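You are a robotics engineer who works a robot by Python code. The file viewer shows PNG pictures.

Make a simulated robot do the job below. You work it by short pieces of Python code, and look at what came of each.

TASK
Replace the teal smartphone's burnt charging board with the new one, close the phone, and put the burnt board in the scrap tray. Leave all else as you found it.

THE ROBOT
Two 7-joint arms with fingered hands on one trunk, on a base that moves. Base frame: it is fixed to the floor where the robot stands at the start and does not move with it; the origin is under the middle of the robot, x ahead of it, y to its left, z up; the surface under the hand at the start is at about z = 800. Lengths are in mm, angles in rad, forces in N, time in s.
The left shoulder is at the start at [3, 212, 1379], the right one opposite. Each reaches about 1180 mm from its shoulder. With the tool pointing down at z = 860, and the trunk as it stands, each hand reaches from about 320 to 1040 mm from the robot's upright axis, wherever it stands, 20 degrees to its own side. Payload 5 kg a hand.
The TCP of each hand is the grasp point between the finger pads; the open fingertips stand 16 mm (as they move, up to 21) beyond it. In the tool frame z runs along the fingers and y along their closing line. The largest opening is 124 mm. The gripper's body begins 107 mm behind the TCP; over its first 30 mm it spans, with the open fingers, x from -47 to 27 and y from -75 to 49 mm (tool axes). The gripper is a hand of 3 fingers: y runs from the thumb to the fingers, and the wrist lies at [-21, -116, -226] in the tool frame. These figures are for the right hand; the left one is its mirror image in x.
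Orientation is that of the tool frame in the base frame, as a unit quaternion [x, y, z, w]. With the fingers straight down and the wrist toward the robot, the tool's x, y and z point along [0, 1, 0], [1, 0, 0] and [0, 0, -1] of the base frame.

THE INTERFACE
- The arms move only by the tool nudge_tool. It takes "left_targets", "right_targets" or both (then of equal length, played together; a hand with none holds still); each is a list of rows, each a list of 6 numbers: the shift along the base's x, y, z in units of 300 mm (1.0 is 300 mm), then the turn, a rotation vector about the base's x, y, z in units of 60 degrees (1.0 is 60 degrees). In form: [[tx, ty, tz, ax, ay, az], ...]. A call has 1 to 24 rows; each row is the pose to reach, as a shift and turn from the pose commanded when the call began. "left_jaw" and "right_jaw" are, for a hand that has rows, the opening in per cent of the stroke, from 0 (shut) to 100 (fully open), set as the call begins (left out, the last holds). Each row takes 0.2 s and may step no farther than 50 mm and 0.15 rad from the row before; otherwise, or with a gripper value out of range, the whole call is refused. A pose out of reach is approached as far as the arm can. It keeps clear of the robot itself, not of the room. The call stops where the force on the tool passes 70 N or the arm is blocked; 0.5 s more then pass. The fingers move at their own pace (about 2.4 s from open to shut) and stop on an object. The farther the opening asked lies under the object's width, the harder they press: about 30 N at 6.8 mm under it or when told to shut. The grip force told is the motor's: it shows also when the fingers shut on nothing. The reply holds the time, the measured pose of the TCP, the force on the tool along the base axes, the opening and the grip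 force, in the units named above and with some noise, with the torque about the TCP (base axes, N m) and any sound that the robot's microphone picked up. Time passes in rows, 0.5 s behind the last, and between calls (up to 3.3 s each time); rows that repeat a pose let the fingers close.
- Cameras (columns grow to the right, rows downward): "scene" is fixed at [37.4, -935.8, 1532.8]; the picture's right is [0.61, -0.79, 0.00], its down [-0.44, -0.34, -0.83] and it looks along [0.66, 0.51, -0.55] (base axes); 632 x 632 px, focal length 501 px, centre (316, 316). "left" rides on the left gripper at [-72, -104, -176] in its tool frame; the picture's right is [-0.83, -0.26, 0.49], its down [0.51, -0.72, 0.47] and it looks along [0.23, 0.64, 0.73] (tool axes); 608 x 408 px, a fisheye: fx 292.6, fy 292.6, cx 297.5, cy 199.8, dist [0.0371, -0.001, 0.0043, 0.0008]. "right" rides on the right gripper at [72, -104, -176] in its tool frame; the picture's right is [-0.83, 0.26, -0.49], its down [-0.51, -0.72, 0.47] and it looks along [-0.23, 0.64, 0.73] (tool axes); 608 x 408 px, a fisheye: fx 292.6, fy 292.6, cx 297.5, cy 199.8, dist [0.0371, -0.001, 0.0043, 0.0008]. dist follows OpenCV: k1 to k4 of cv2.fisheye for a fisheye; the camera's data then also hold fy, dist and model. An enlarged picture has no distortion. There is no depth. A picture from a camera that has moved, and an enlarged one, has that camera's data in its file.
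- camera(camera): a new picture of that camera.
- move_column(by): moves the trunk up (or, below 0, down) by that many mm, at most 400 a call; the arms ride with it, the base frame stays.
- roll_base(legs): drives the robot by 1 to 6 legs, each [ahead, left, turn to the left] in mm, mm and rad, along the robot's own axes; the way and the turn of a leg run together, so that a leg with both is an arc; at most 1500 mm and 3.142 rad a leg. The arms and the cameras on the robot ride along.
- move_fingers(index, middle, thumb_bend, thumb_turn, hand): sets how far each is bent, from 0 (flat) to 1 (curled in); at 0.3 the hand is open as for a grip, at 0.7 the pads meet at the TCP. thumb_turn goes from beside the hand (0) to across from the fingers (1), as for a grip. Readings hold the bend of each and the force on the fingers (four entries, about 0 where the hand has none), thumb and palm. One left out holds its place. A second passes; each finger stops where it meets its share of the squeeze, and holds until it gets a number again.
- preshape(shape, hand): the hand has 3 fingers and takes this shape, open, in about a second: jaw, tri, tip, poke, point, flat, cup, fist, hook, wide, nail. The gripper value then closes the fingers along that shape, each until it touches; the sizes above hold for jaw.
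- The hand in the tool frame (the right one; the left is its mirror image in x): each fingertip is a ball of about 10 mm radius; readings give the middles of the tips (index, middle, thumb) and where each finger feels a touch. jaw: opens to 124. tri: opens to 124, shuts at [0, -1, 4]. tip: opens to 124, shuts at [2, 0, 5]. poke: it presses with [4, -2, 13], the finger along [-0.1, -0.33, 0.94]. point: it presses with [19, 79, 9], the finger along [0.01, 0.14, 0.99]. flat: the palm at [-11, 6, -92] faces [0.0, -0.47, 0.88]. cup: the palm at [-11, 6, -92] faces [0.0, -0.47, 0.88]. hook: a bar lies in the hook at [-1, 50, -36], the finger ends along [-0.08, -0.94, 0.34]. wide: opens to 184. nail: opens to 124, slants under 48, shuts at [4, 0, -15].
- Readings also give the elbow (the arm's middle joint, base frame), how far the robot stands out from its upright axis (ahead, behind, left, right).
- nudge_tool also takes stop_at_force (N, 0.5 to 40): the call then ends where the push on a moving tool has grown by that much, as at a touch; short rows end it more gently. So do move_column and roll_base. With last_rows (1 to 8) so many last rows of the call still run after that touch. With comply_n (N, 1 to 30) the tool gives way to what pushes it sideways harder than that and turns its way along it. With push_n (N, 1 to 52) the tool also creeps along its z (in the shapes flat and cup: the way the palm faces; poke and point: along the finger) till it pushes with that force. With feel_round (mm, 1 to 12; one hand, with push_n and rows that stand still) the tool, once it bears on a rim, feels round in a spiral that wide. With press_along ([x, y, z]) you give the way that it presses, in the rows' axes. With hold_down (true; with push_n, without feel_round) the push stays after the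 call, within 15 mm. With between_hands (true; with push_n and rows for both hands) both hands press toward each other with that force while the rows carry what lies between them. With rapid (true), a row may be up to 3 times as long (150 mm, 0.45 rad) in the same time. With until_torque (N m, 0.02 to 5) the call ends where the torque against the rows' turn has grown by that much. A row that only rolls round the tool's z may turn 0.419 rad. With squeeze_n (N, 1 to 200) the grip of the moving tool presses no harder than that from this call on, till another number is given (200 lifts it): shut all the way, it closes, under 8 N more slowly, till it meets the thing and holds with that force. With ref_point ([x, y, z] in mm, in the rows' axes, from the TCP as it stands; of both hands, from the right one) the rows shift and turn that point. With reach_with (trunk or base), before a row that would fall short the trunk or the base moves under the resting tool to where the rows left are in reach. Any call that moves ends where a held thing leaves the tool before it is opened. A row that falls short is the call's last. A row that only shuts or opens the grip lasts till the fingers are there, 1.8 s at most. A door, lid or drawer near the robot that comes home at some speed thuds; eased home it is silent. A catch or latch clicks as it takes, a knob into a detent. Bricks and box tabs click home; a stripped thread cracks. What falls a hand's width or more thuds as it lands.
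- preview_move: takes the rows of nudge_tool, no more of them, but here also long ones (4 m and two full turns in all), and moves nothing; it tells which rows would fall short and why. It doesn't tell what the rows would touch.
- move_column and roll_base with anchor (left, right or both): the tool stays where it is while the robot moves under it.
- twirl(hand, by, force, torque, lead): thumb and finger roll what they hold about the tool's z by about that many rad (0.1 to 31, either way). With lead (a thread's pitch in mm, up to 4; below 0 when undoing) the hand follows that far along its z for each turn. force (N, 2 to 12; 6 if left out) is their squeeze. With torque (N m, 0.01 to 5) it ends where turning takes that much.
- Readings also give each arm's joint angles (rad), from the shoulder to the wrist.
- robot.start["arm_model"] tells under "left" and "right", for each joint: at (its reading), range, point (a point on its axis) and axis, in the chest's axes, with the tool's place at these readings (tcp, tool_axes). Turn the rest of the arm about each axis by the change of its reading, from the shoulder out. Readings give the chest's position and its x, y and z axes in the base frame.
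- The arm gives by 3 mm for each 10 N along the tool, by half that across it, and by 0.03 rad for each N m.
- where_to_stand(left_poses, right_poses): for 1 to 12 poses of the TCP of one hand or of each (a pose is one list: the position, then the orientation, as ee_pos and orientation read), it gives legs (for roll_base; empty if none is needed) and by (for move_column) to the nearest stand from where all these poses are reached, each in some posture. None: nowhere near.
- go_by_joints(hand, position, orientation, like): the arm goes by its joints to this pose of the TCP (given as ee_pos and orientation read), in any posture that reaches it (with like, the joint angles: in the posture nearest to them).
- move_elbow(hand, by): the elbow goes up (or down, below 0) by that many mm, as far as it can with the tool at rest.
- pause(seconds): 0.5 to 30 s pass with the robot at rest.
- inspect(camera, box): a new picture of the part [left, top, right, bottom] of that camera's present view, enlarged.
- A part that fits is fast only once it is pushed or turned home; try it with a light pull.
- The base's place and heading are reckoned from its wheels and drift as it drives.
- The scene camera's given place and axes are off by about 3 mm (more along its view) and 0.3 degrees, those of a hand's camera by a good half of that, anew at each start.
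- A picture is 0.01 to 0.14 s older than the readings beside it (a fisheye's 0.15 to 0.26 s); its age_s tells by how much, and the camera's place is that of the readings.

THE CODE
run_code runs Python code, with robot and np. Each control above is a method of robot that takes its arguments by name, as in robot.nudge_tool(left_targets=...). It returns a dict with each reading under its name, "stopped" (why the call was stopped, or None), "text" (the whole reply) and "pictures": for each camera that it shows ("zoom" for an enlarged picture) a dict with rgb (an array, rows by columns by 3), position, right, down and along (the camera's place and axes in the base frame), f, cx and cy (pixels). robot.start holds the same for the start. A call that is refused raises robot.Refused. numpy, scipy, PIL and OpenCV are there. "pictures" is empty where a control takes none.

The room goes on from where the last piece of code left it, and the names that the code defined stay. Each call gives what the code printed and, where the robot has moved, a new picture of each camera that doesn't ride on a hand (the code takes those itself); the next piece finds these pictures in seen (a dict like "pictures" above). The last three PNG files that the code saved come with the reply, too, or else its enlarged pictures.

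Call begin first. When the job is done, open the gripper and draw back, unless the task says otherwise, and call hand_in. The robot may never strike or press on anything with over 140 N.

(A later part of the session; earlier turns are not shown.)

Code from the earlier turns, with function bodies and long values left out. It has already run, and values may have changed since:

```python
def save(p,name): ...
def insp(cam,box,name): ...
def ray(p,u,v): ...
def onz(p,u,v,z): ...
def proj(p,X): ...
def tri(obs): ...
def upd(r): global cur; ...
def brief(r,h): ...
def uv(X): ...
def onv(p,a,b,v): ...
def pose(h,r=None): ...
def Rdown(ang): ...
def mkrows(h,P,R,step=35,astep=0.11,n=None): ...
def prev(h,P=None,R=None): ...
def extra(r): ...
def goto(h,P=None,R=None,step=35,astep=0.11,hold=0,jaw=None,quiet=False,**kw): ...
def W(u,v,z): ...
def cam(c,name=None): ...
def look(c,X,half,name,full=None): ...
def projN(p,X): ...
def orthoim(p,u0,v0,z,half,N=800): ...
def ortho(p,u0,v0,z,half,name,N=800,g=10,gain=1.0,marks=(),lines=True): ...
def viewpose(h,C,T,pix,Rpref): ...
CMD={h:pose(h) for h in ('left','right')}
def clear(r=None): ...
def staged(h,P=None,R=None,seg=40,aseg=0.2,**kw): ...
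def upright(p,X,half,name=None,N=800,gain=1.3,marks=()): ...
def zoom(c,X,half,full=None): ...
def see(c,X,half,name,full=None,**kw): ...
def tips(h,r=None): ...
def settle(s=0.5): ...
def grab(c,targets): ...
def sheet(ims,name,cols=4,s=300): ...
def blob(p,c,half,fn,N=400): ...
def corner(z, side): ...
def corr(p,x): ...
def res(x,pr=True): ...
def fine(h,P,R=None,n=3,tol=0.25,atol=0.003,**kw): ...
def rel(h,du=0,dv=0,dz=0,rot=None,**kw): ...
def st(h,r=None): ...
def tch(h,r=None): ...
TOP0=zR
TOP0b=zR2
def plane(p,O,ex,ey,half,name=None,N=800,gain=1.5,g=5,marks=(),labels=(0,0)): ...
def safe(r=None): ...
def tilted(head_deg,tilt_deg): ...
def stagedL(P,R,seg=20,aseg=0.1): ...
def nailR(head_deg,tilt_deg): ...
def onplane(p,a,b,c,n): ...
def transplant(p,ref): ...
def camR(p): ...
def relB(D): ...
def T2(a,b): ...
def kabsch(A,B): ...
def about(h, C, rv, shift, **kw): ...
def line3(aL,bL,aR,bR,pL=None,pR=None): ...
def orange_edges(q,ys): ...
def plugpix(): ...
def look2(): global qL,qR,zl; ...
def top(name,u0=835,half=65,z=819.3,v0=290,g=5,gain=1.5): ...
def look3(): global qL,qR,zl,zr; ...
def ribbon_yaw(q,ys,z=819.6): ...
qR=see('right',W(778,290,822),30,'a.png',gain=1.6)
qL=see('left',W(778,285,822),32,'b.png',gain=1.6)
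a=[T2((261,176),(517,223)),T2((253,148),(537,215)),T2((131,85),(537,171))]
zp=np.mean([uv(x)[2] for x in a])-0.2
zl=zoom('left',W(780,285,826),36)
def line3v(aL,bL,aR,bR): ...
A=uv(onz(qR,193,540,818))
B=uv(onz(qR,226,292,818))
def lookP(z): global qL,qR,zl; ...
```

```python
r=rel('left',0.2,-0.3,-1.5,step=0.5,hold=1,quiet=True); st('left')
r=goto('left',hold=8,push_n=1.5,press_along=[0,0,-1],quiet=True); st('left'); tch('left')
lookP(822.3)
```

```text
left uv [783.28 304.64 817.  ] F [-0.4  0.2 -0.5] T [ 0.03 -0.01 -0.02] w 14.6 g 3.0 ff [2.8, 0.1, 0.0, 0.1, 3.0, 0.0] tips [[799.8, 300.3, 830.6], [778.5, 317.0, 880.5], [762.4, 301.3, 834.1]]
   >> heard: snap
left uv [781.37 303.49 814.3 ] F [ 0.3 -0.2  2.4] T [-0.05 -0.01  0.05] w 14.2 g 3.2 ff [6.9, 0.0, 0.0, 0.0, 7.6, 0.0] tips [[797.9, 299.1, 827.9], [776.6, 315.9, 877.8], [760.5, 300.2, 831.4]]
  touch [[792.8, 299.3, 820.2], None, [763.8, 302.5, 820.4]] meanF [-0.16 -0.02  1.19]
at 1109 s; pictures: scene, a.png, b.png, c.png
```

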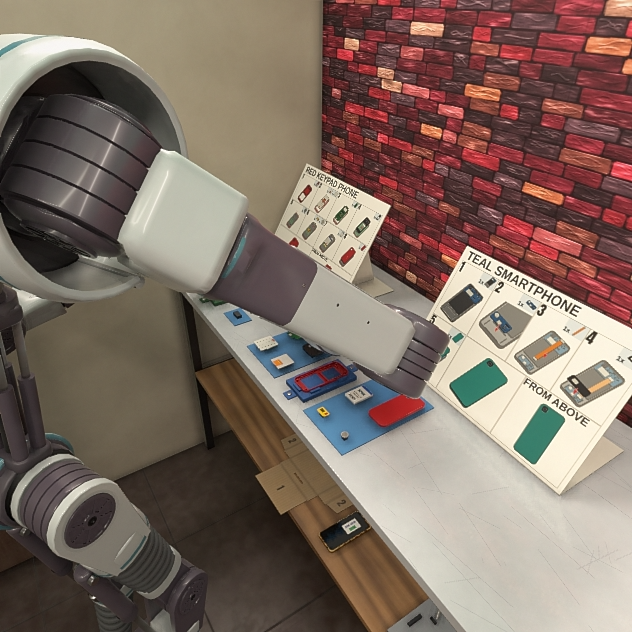

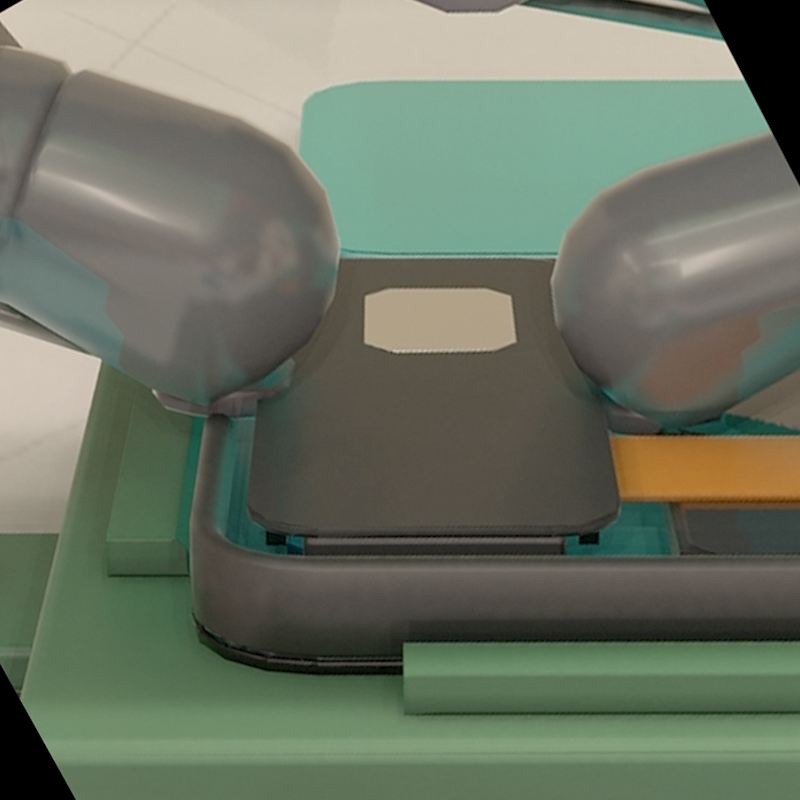

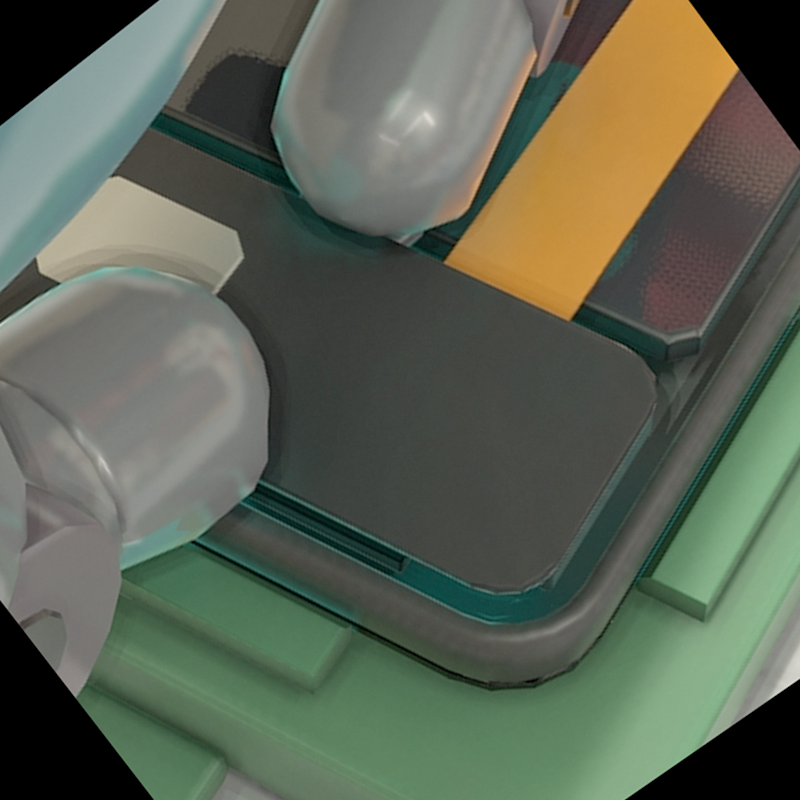

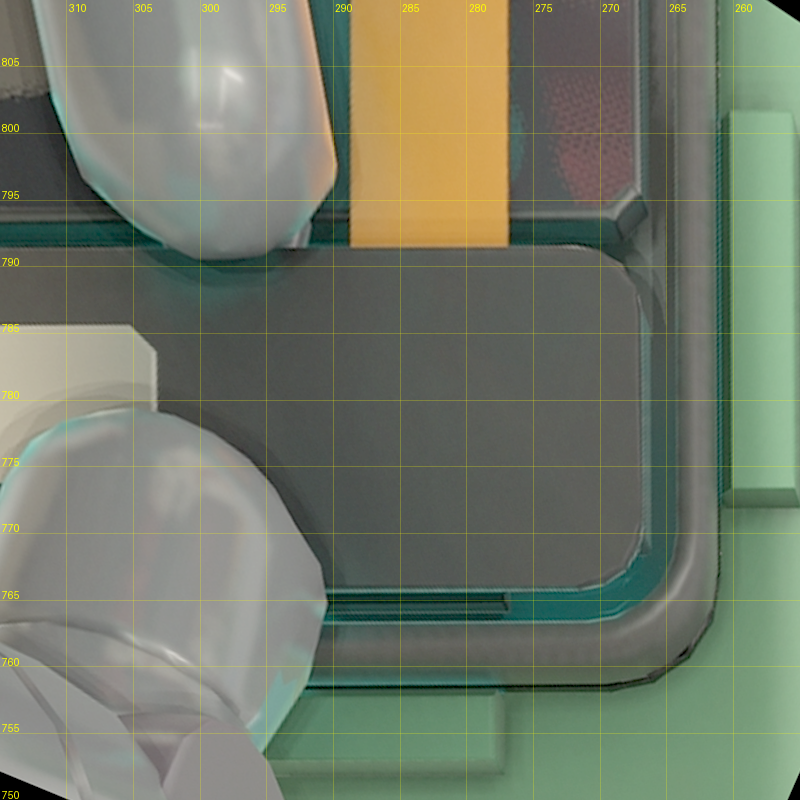

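```python
CMD['left']=pose('left')
r=rel('left',0,0,-0.4,jaw=19,hold=4,quiet=True); st('left'); tch('left')
lookP(820.2)
```

```text
>> heard: pop
left uv [781.14 303.51 814.1 ] F [0.6 0.  1.7] T [ 0.02 -0.    0.03] w 22.9 g 2.5 ff [0.2, 0.0, 0.0, 0.1, 3.8, 0.1] tips [[802.9, 298.5, 828.6], [776.3, 316.1, 877.8], [760.3, 300.2, 831.2]]
  touch [None, None, [764.2, 302.1, 821.2]] meanF [-0.39  0.24  2.69]
at 1111 s; pictures: scene, a.png, b.png, c.png
```

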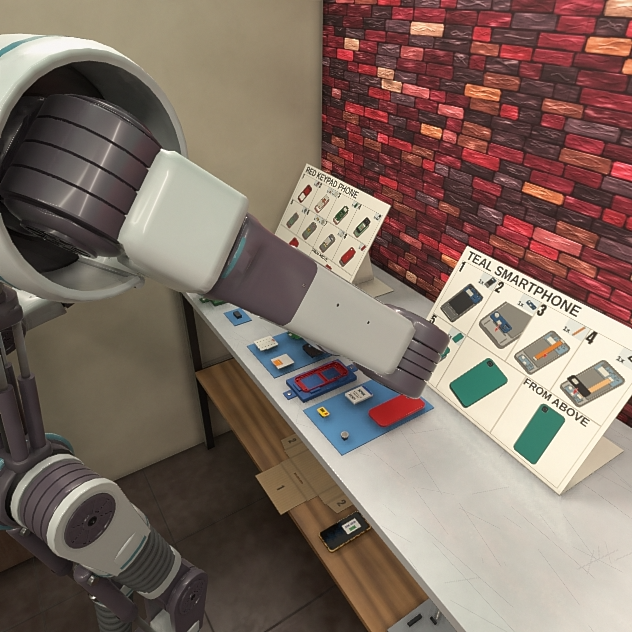

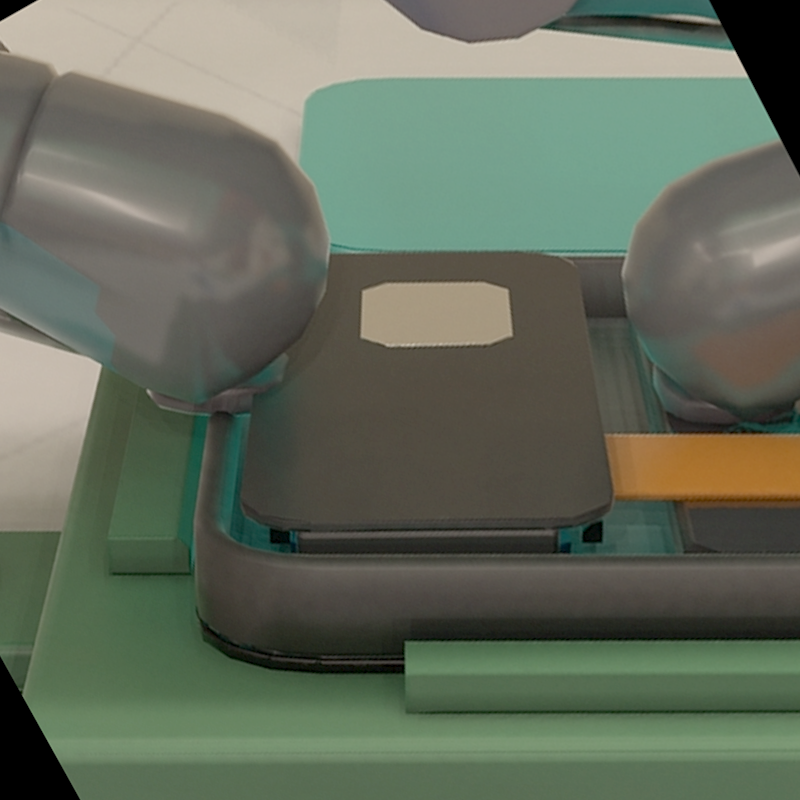

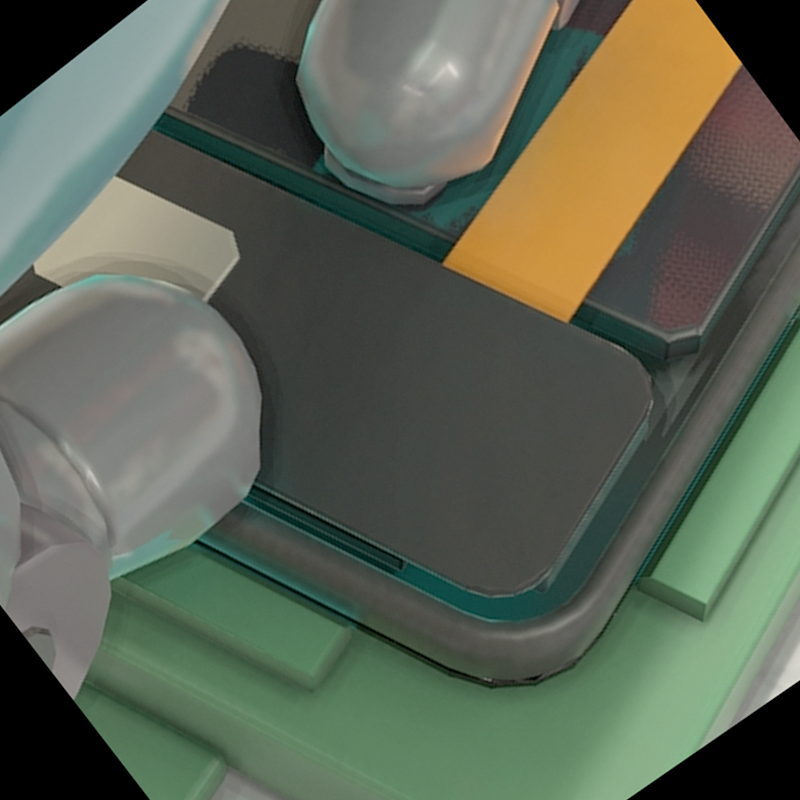

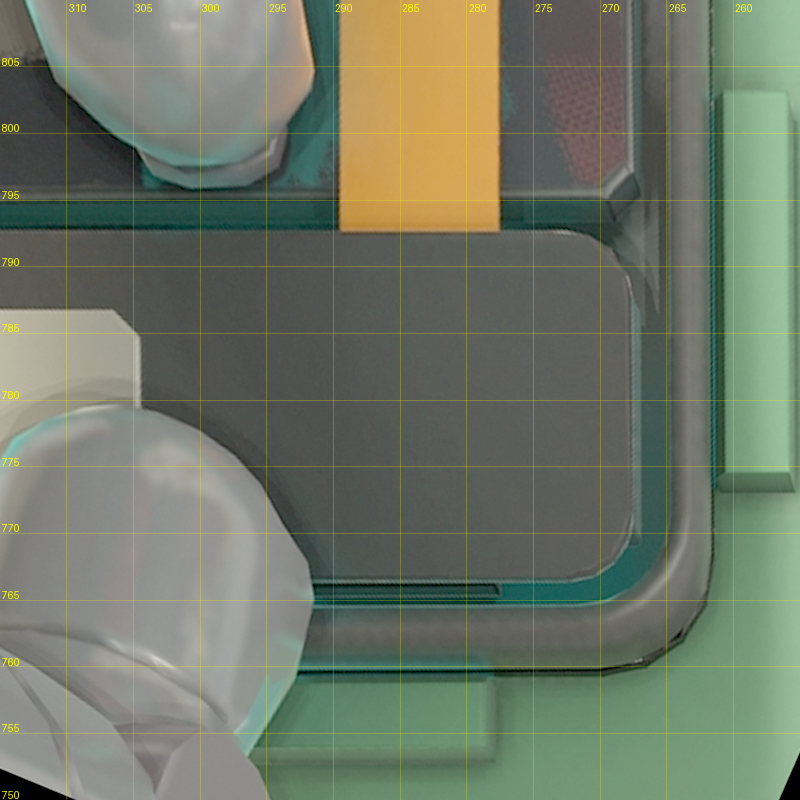

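```python
r=rel('left',-1.5,0,0.3,step=0.5,jaw=27,squeeze_n=8,hold=5,quiet=True); st('left'); tch('left')
lookP(820.2)
```

```text
left uv [782.2  304.12 813.  ] F [0.7 0.1 2.5] T [-0.02 -0.05  0.  ] w 33.9 g 0.2 ff [2.6, 0.1, 0.0, 0.0, 0.0, 0.0] tips [[808.9, 301.1, 827.3], [777.3, 316.4, 870.3], [754.0, 300.6, 829.9]]
  touch [[803.5, 295.7, 817.1], None, None] meanF [0.87 0.23 2.92]
at 1113 s; pictures: scene, a.png, b.png, c.png
```

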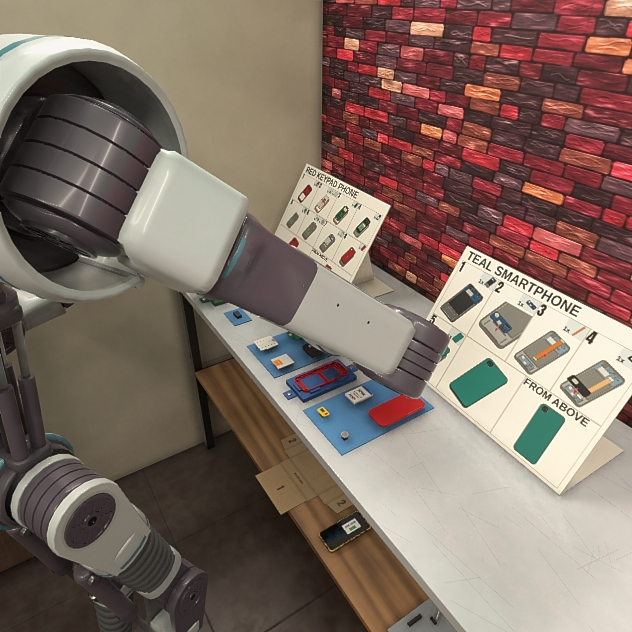

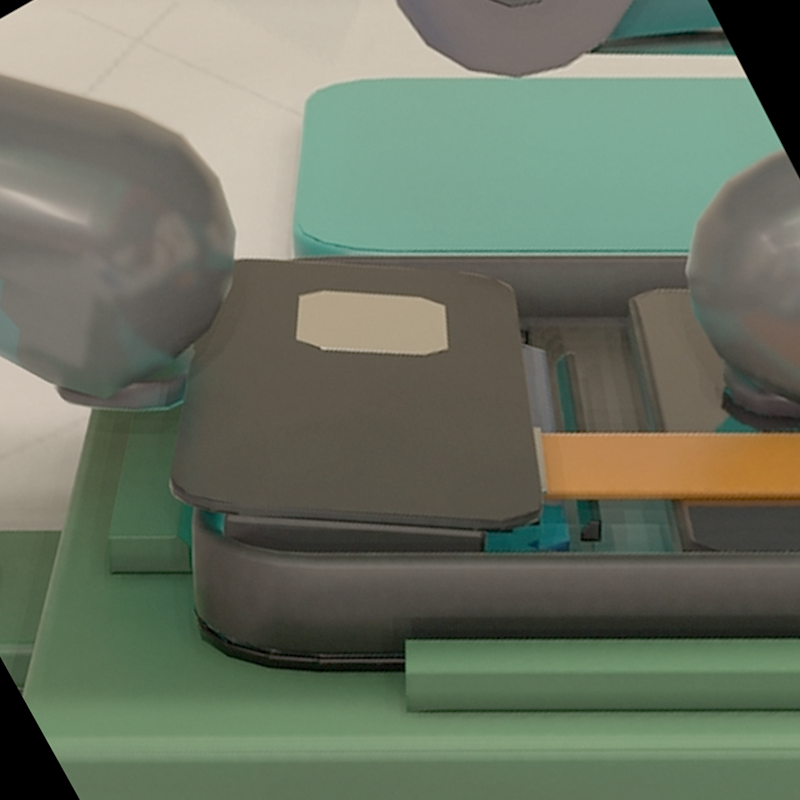

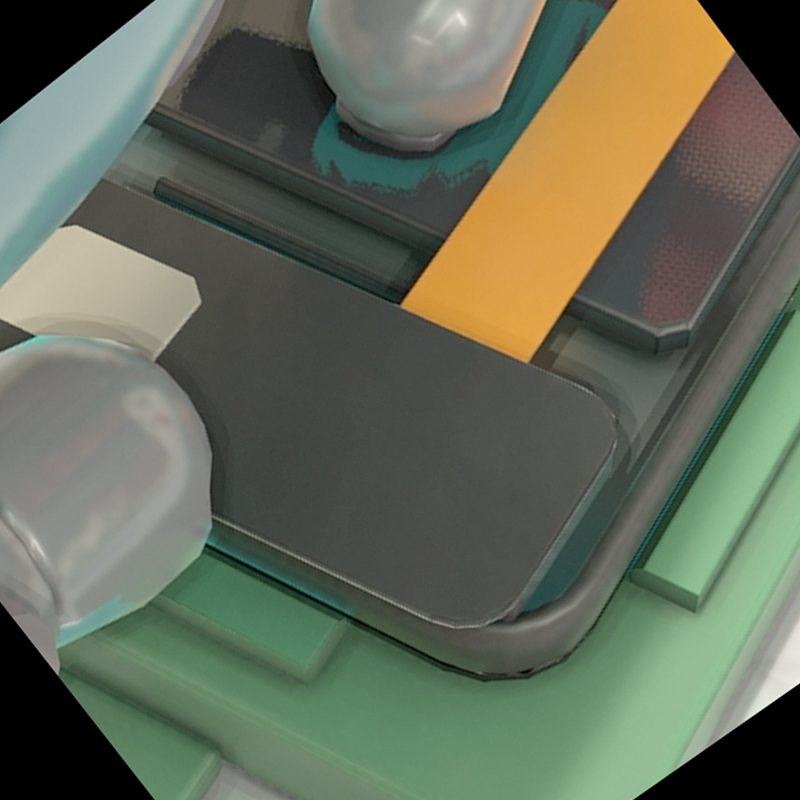

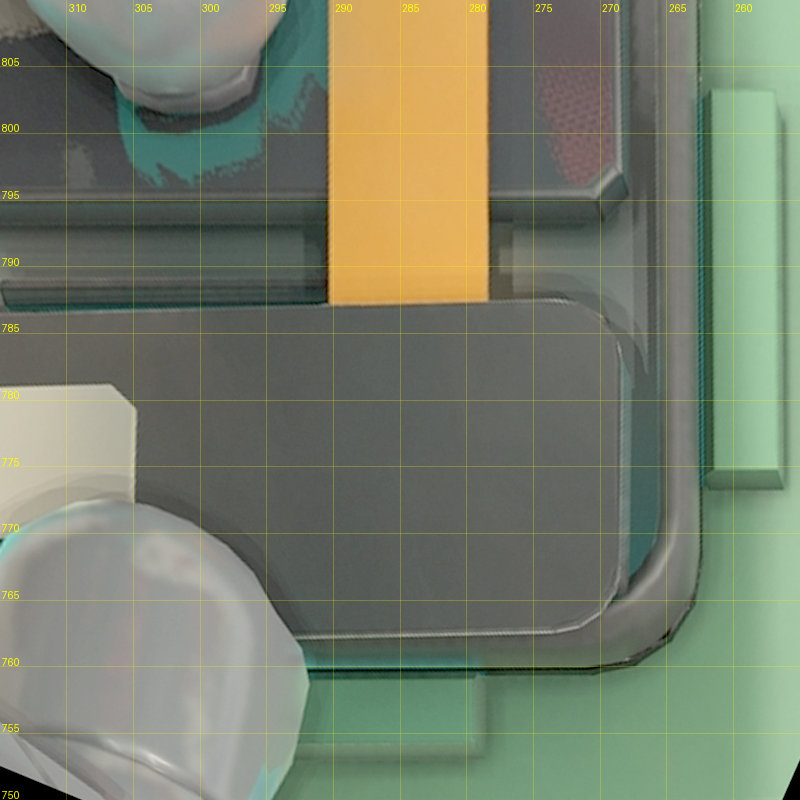

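```python
CMD['left']=pose('left')
r=rel('left',-5,0,1.5,step=0.8,hold=2,quiet=True); st('left'); tch('left')
lookP(820.2)
```

```text
left uv [776.81 303.37 814.4 ] F [-0.5  0.  -0.4] T [-0.04 -0.01 -0.04] w 33.4 g 0.1 ff [0.0, 0.0, 0.0, 0.0, 0.1, 0.0] tips [[803.4, 300.0, 828.7], [772.3, 315.7, 871.7], [748.8, 299.9, 831.5]]
  no touch meanF [ 0.14 -0.59 -0.32]
at 1115 s; pictures: scene, a.png, b.png, c.png
```

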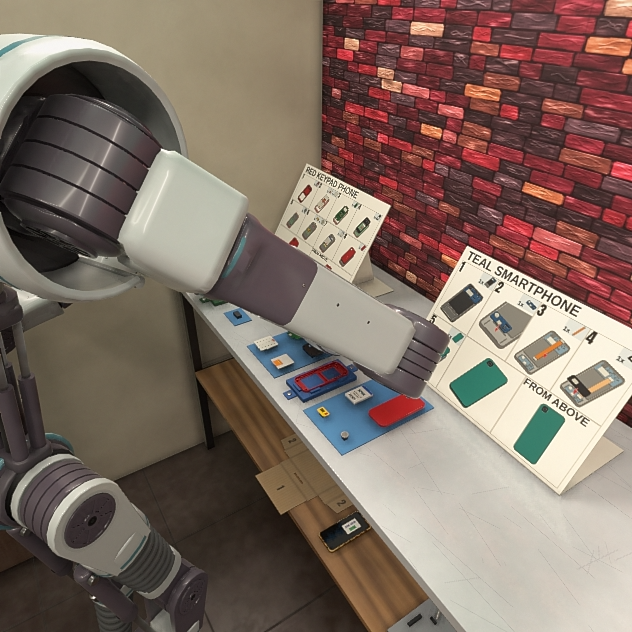

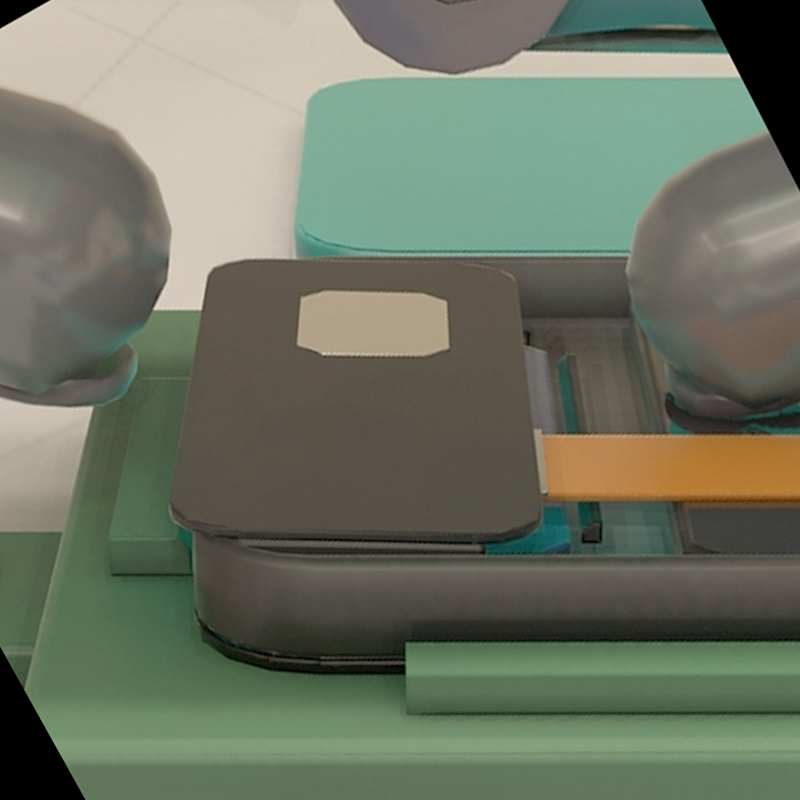

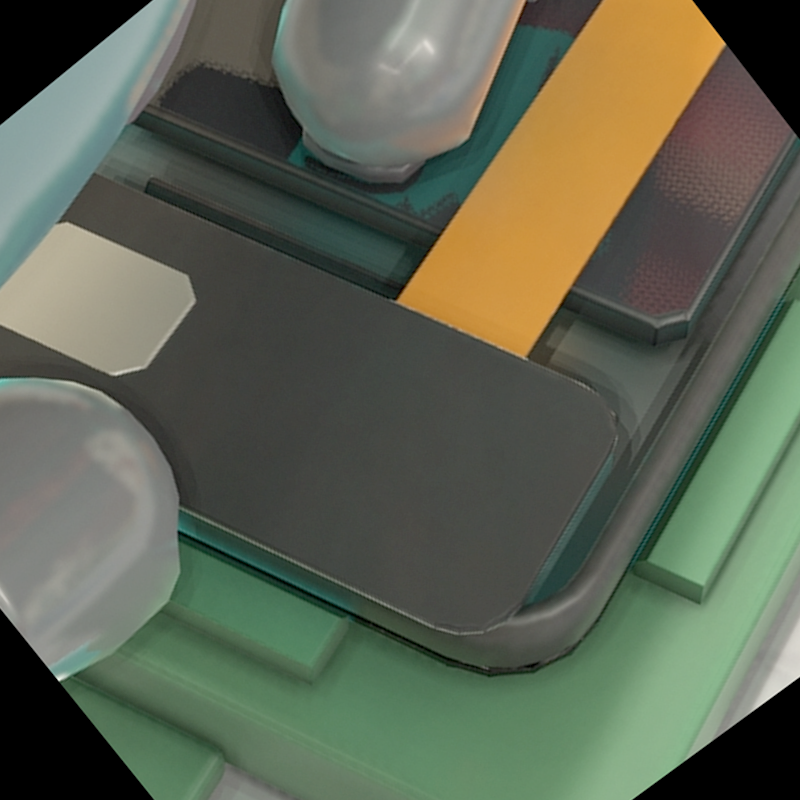

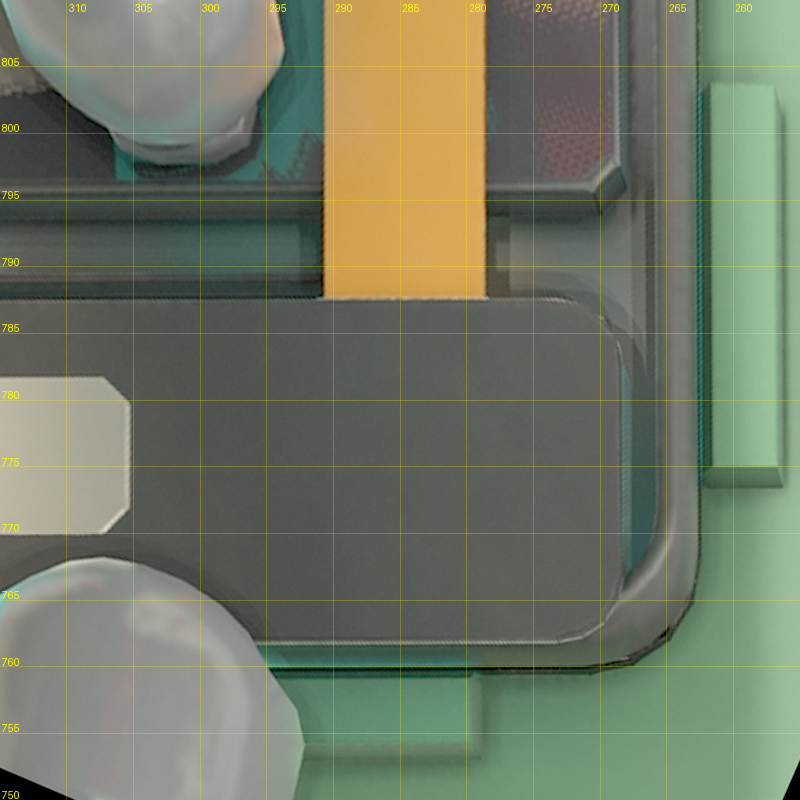

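```python
r=rel('left',5.5,0,-0.3,step=0.7,hold=2,quiet=True); st('left'); tch('left')
lookP(820.2)
```

```text
left uv [780.65 303.96 813.8 ] F [-0.2  0.3  0.5] T [ 0.02  0.02 -0.02] w 33.2 g 0.0 ff [0.2, 0.0, 0.1, 0.0, 0.1, 0.0] tips [[807.2, 300.6, 828.2], [776.0, 316.4, 871.1], [752.6, 300.5, 830.8]]
  no touch meanF [-0.27 -0.05  0.31]
at 1117 s; pictures: scene, a.png, b.png, c.png
```

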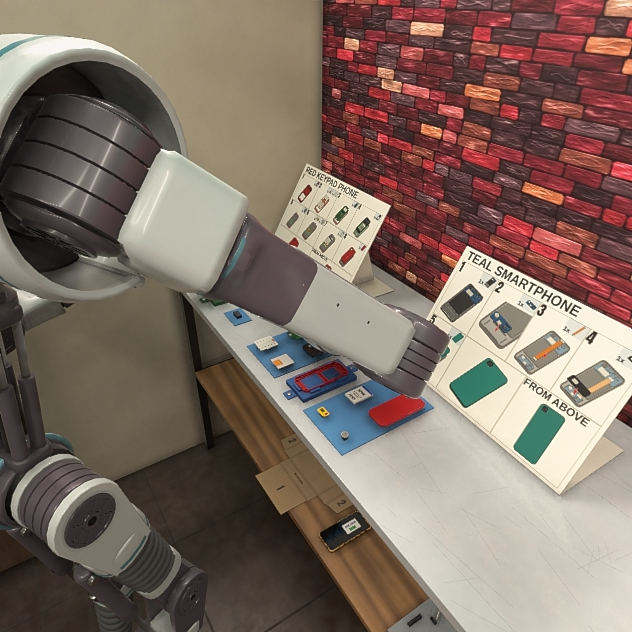

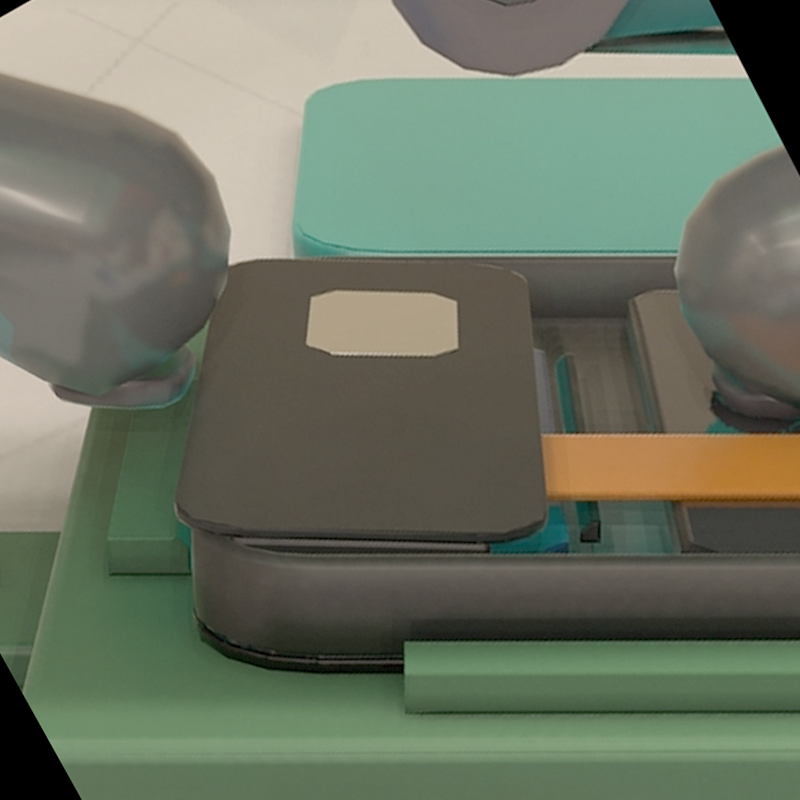

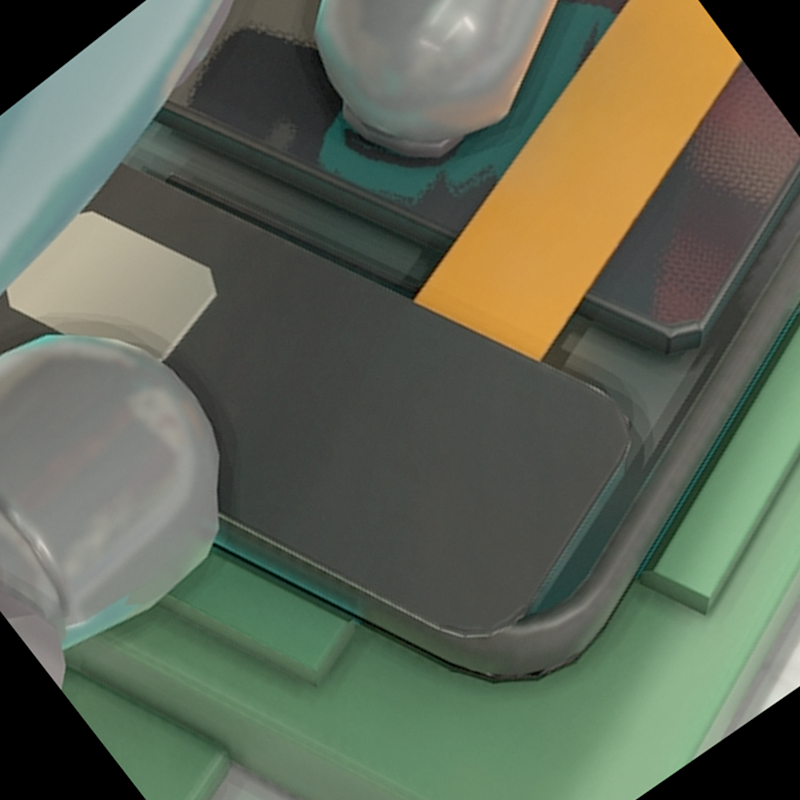

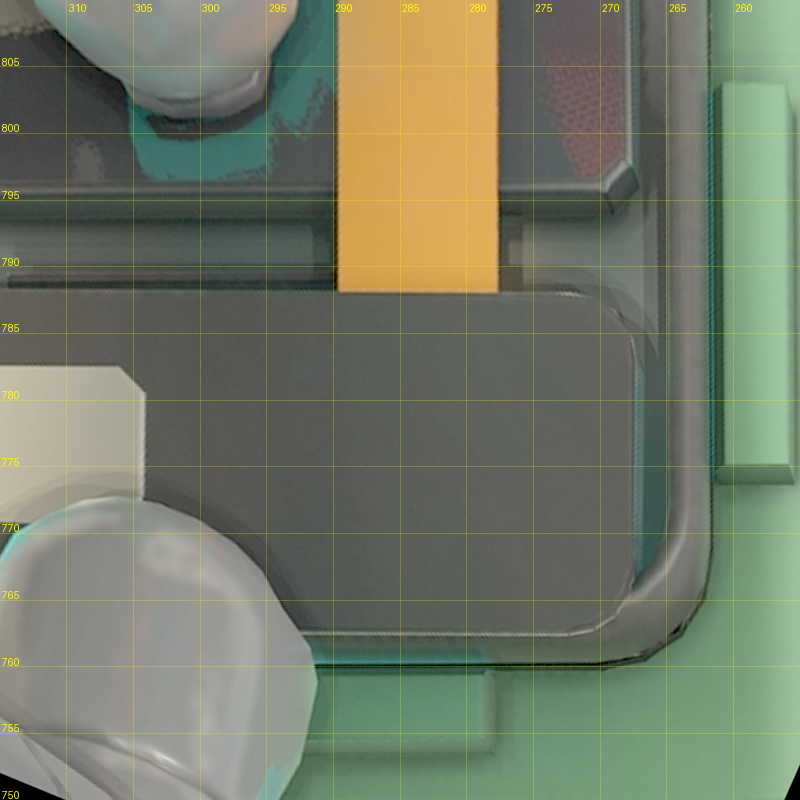

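```python
r=rel('left',-1.5,-2.5,0,step=0.8,quiet=True)
for i in range(3):
    r=rel('left',1.8,0,0,step=0.45,hold=1,quiet=True); st('left')
    if 'heard' in r['text']: break
lookP(820.2)
```

```text
left uv [781.78 302.68 814.8 ] F [ 0.4 -0.5 -0.6] T [-0.02  0.    0.01] w 34.0 g 0.0 ff [0.0, 0.0, 0.0, 0.0, 0.1, 0.1] tips [[808.5, 299.2, 829.1], [777.2, 315.0, 872.1], [753.7, 299.2, 831.9]]
left uv [783.97 300.84 814.9 ] F [0. 0. 1.] T [-0.01 -0.    0.05] w 34.0 g 0.1 ff [0.0, 0.1, 0.0, 0.0, 0.1, 0.0] tips [[810.7, 297.3, 829.2], [779.4, 313.2, 872.2], [755.9, 297.3, 832.0]]
left uv [785.06 302.21 815.  ] F [0.4 0.6 0.8] T [ 0.03  0.   -0.02] w 34.0 g 0.1 ff [0.1, 0.0, 0.0, 0.0, 0.0, 0.0] tips [[811.8, 298.7, 829.3], [780.5, 314.6, 872.3], [757.0, 298.7, 832.1]]
at 1122 s; pictures: scene, a.png, b.png, c.png
```

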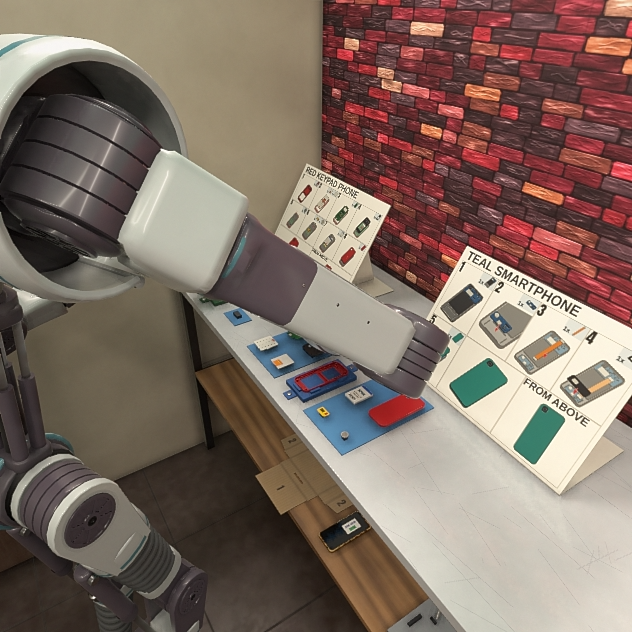

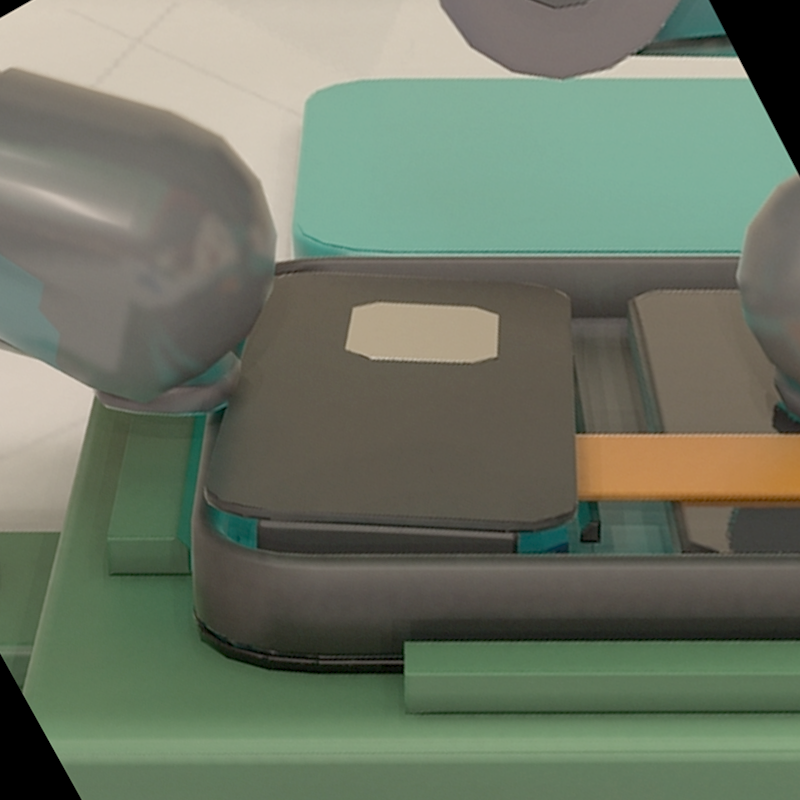

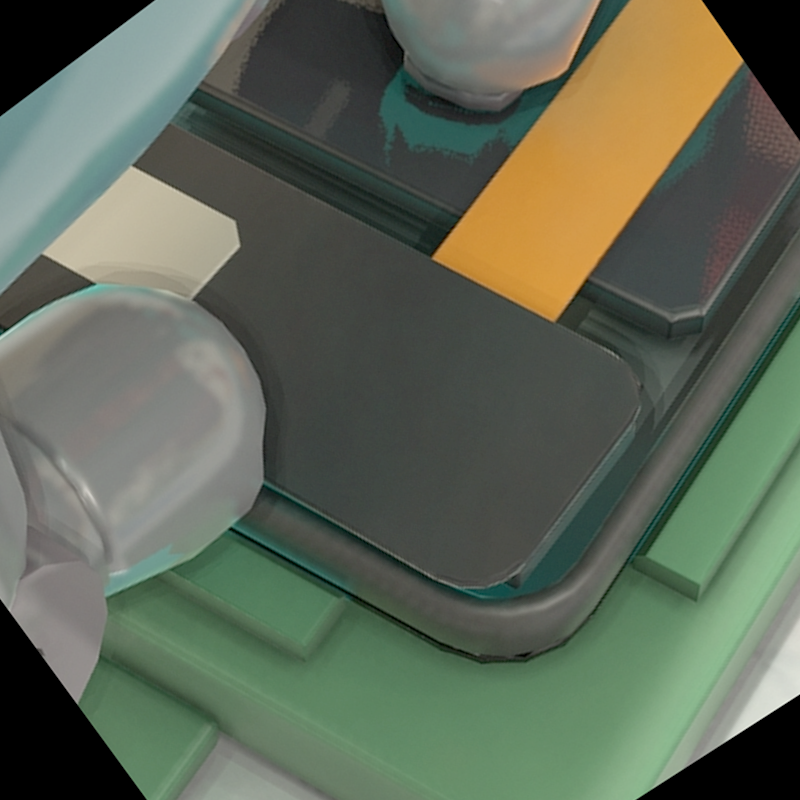

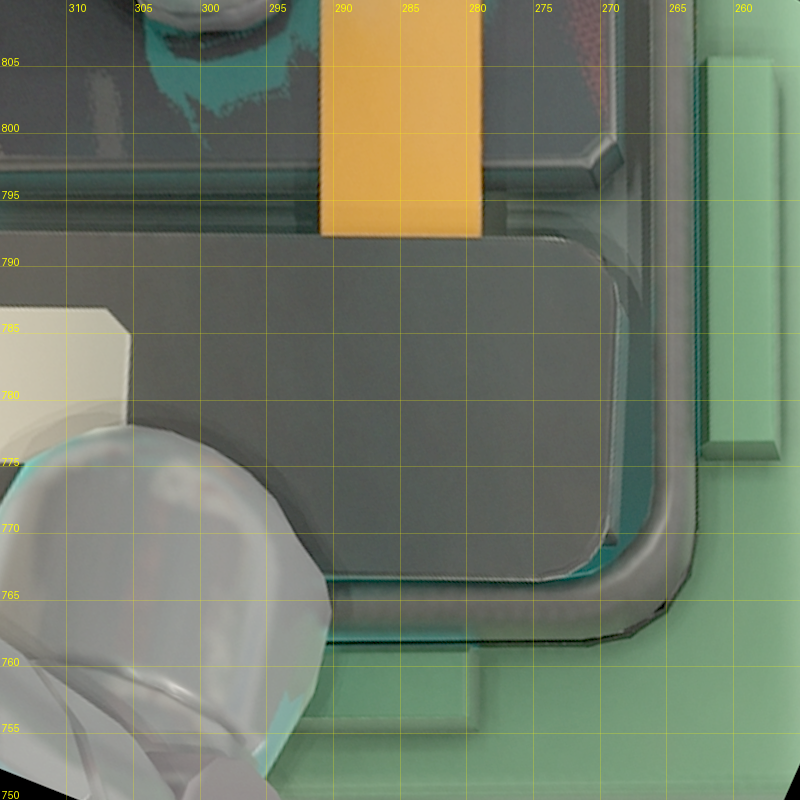

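```python
r=rel('left',-3.5,0,0,step=1.2,quiet=True)
r=rel('left',-1,0,6,step=2,hold=2,quiet=True); st('left')
lookP(820.2)
```

```text
left uv [780.67 301.08 820.7 ] F [-0.4 -0.3  0.7] T [ 0.02  0.02 -0.02] w 34.0 g 0.0 ff [0.1, 0.0, 0.0, 0.0, 0.1, 0.1] tips [[807.4, 297.6, 835.0], [776.1, 313.4, 878.0], [752.6, 297.6, 837.8]]
at 1125 s; pictures: scene, a.png, b.png, c.png
```

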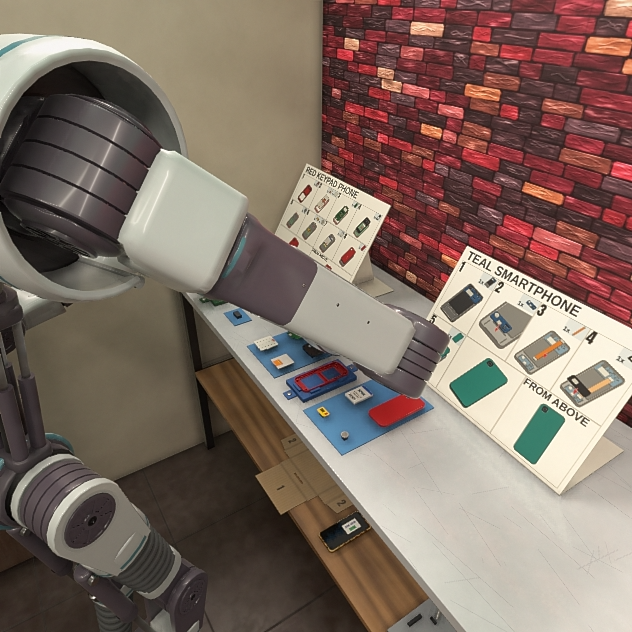

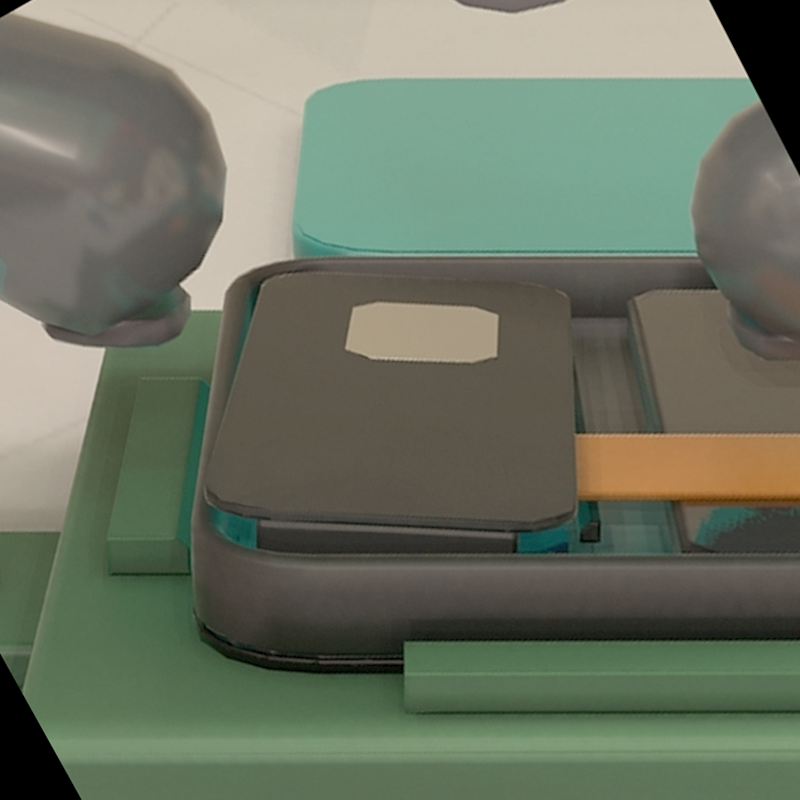

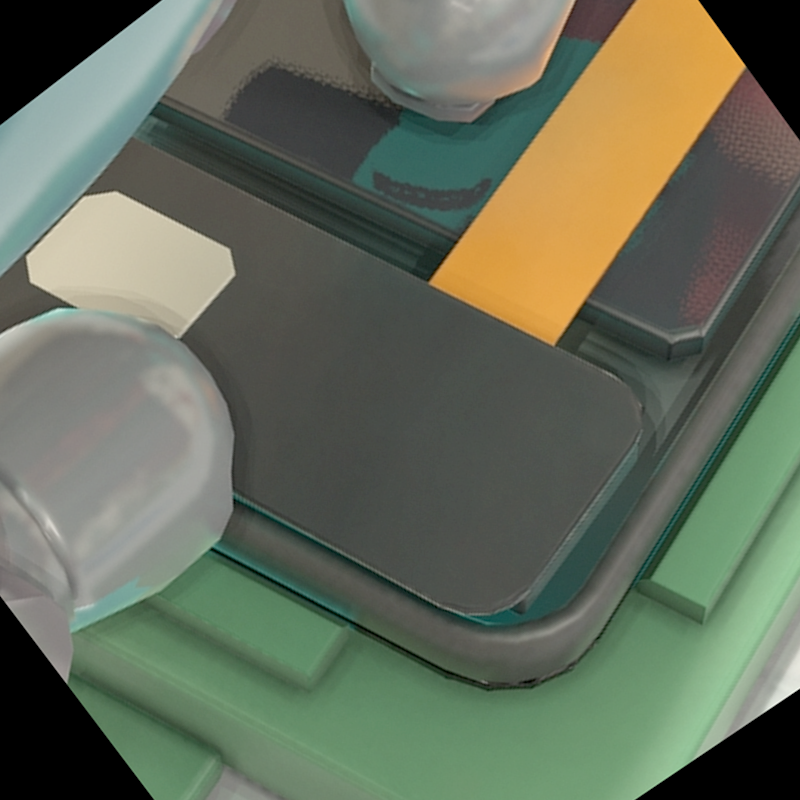

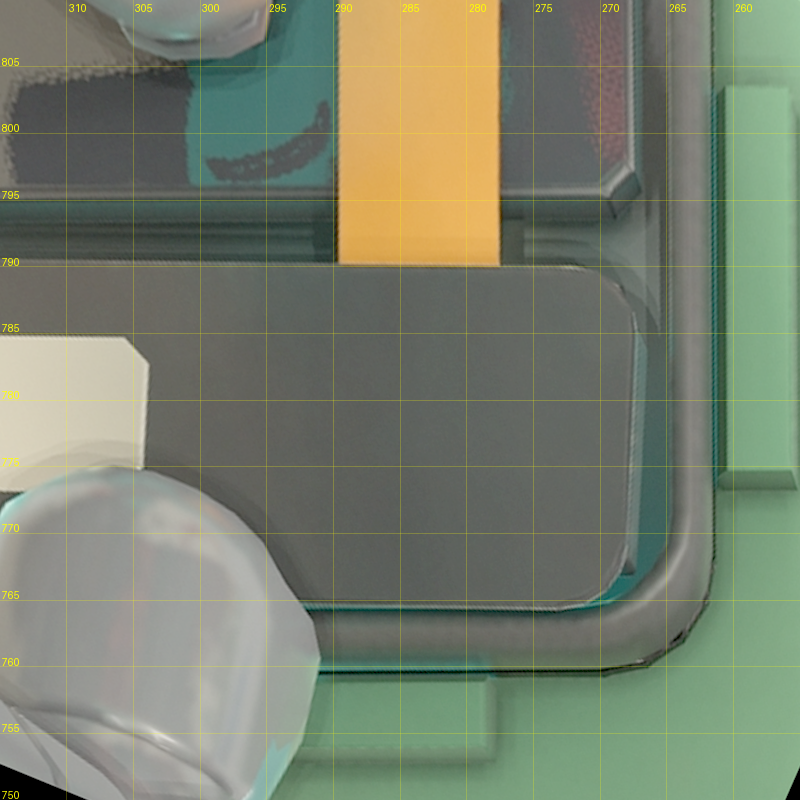

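```python
r=rel('left',-1,-20.5,0,step=5,quiet=True)
p=uv(pose('left')[0]); r=rel('left',0,0,815.8-p[2],step=1.2,hold=2,quiet=True); st('left')
qR=see('right',W(778,290,822),30,'a.png',gain=1.6)
r=rel('left',3,0,0,step=0.6,hold=2,quiet=True); st('left')
qR=see('right',W(778,290,822),30,'b.png',gain=1.6)
```

```text
left uv [780.48 281.23 816.4 ] F [-0.5  0.4  1. ] T [ 0.04 -0.   -0.01] w 34.0 g 0.1 ff [0.0, 0.0, 0.0, 0.0, 0.0, 0.0] tips [[807.2, 277.7, 830.7], [775.9, 293.6, 873.7], [752.4, 277.7, 833.5]]
left uv [783.39 280.3  815.5 ] F [0.1 1.1 1. ] T [-0.   -0.02  0.  ] w 34.0 g 0.1 ff [0.1, 0.0, 0.0, 0.0, 0.1, 0.0] tips [[810.1, 276.8, 829.8], [778.8, 292.7, 872.8], [755.3, 276.8, 832.6]]
at 1129 s; pictures: scene, a.png, b.png
```

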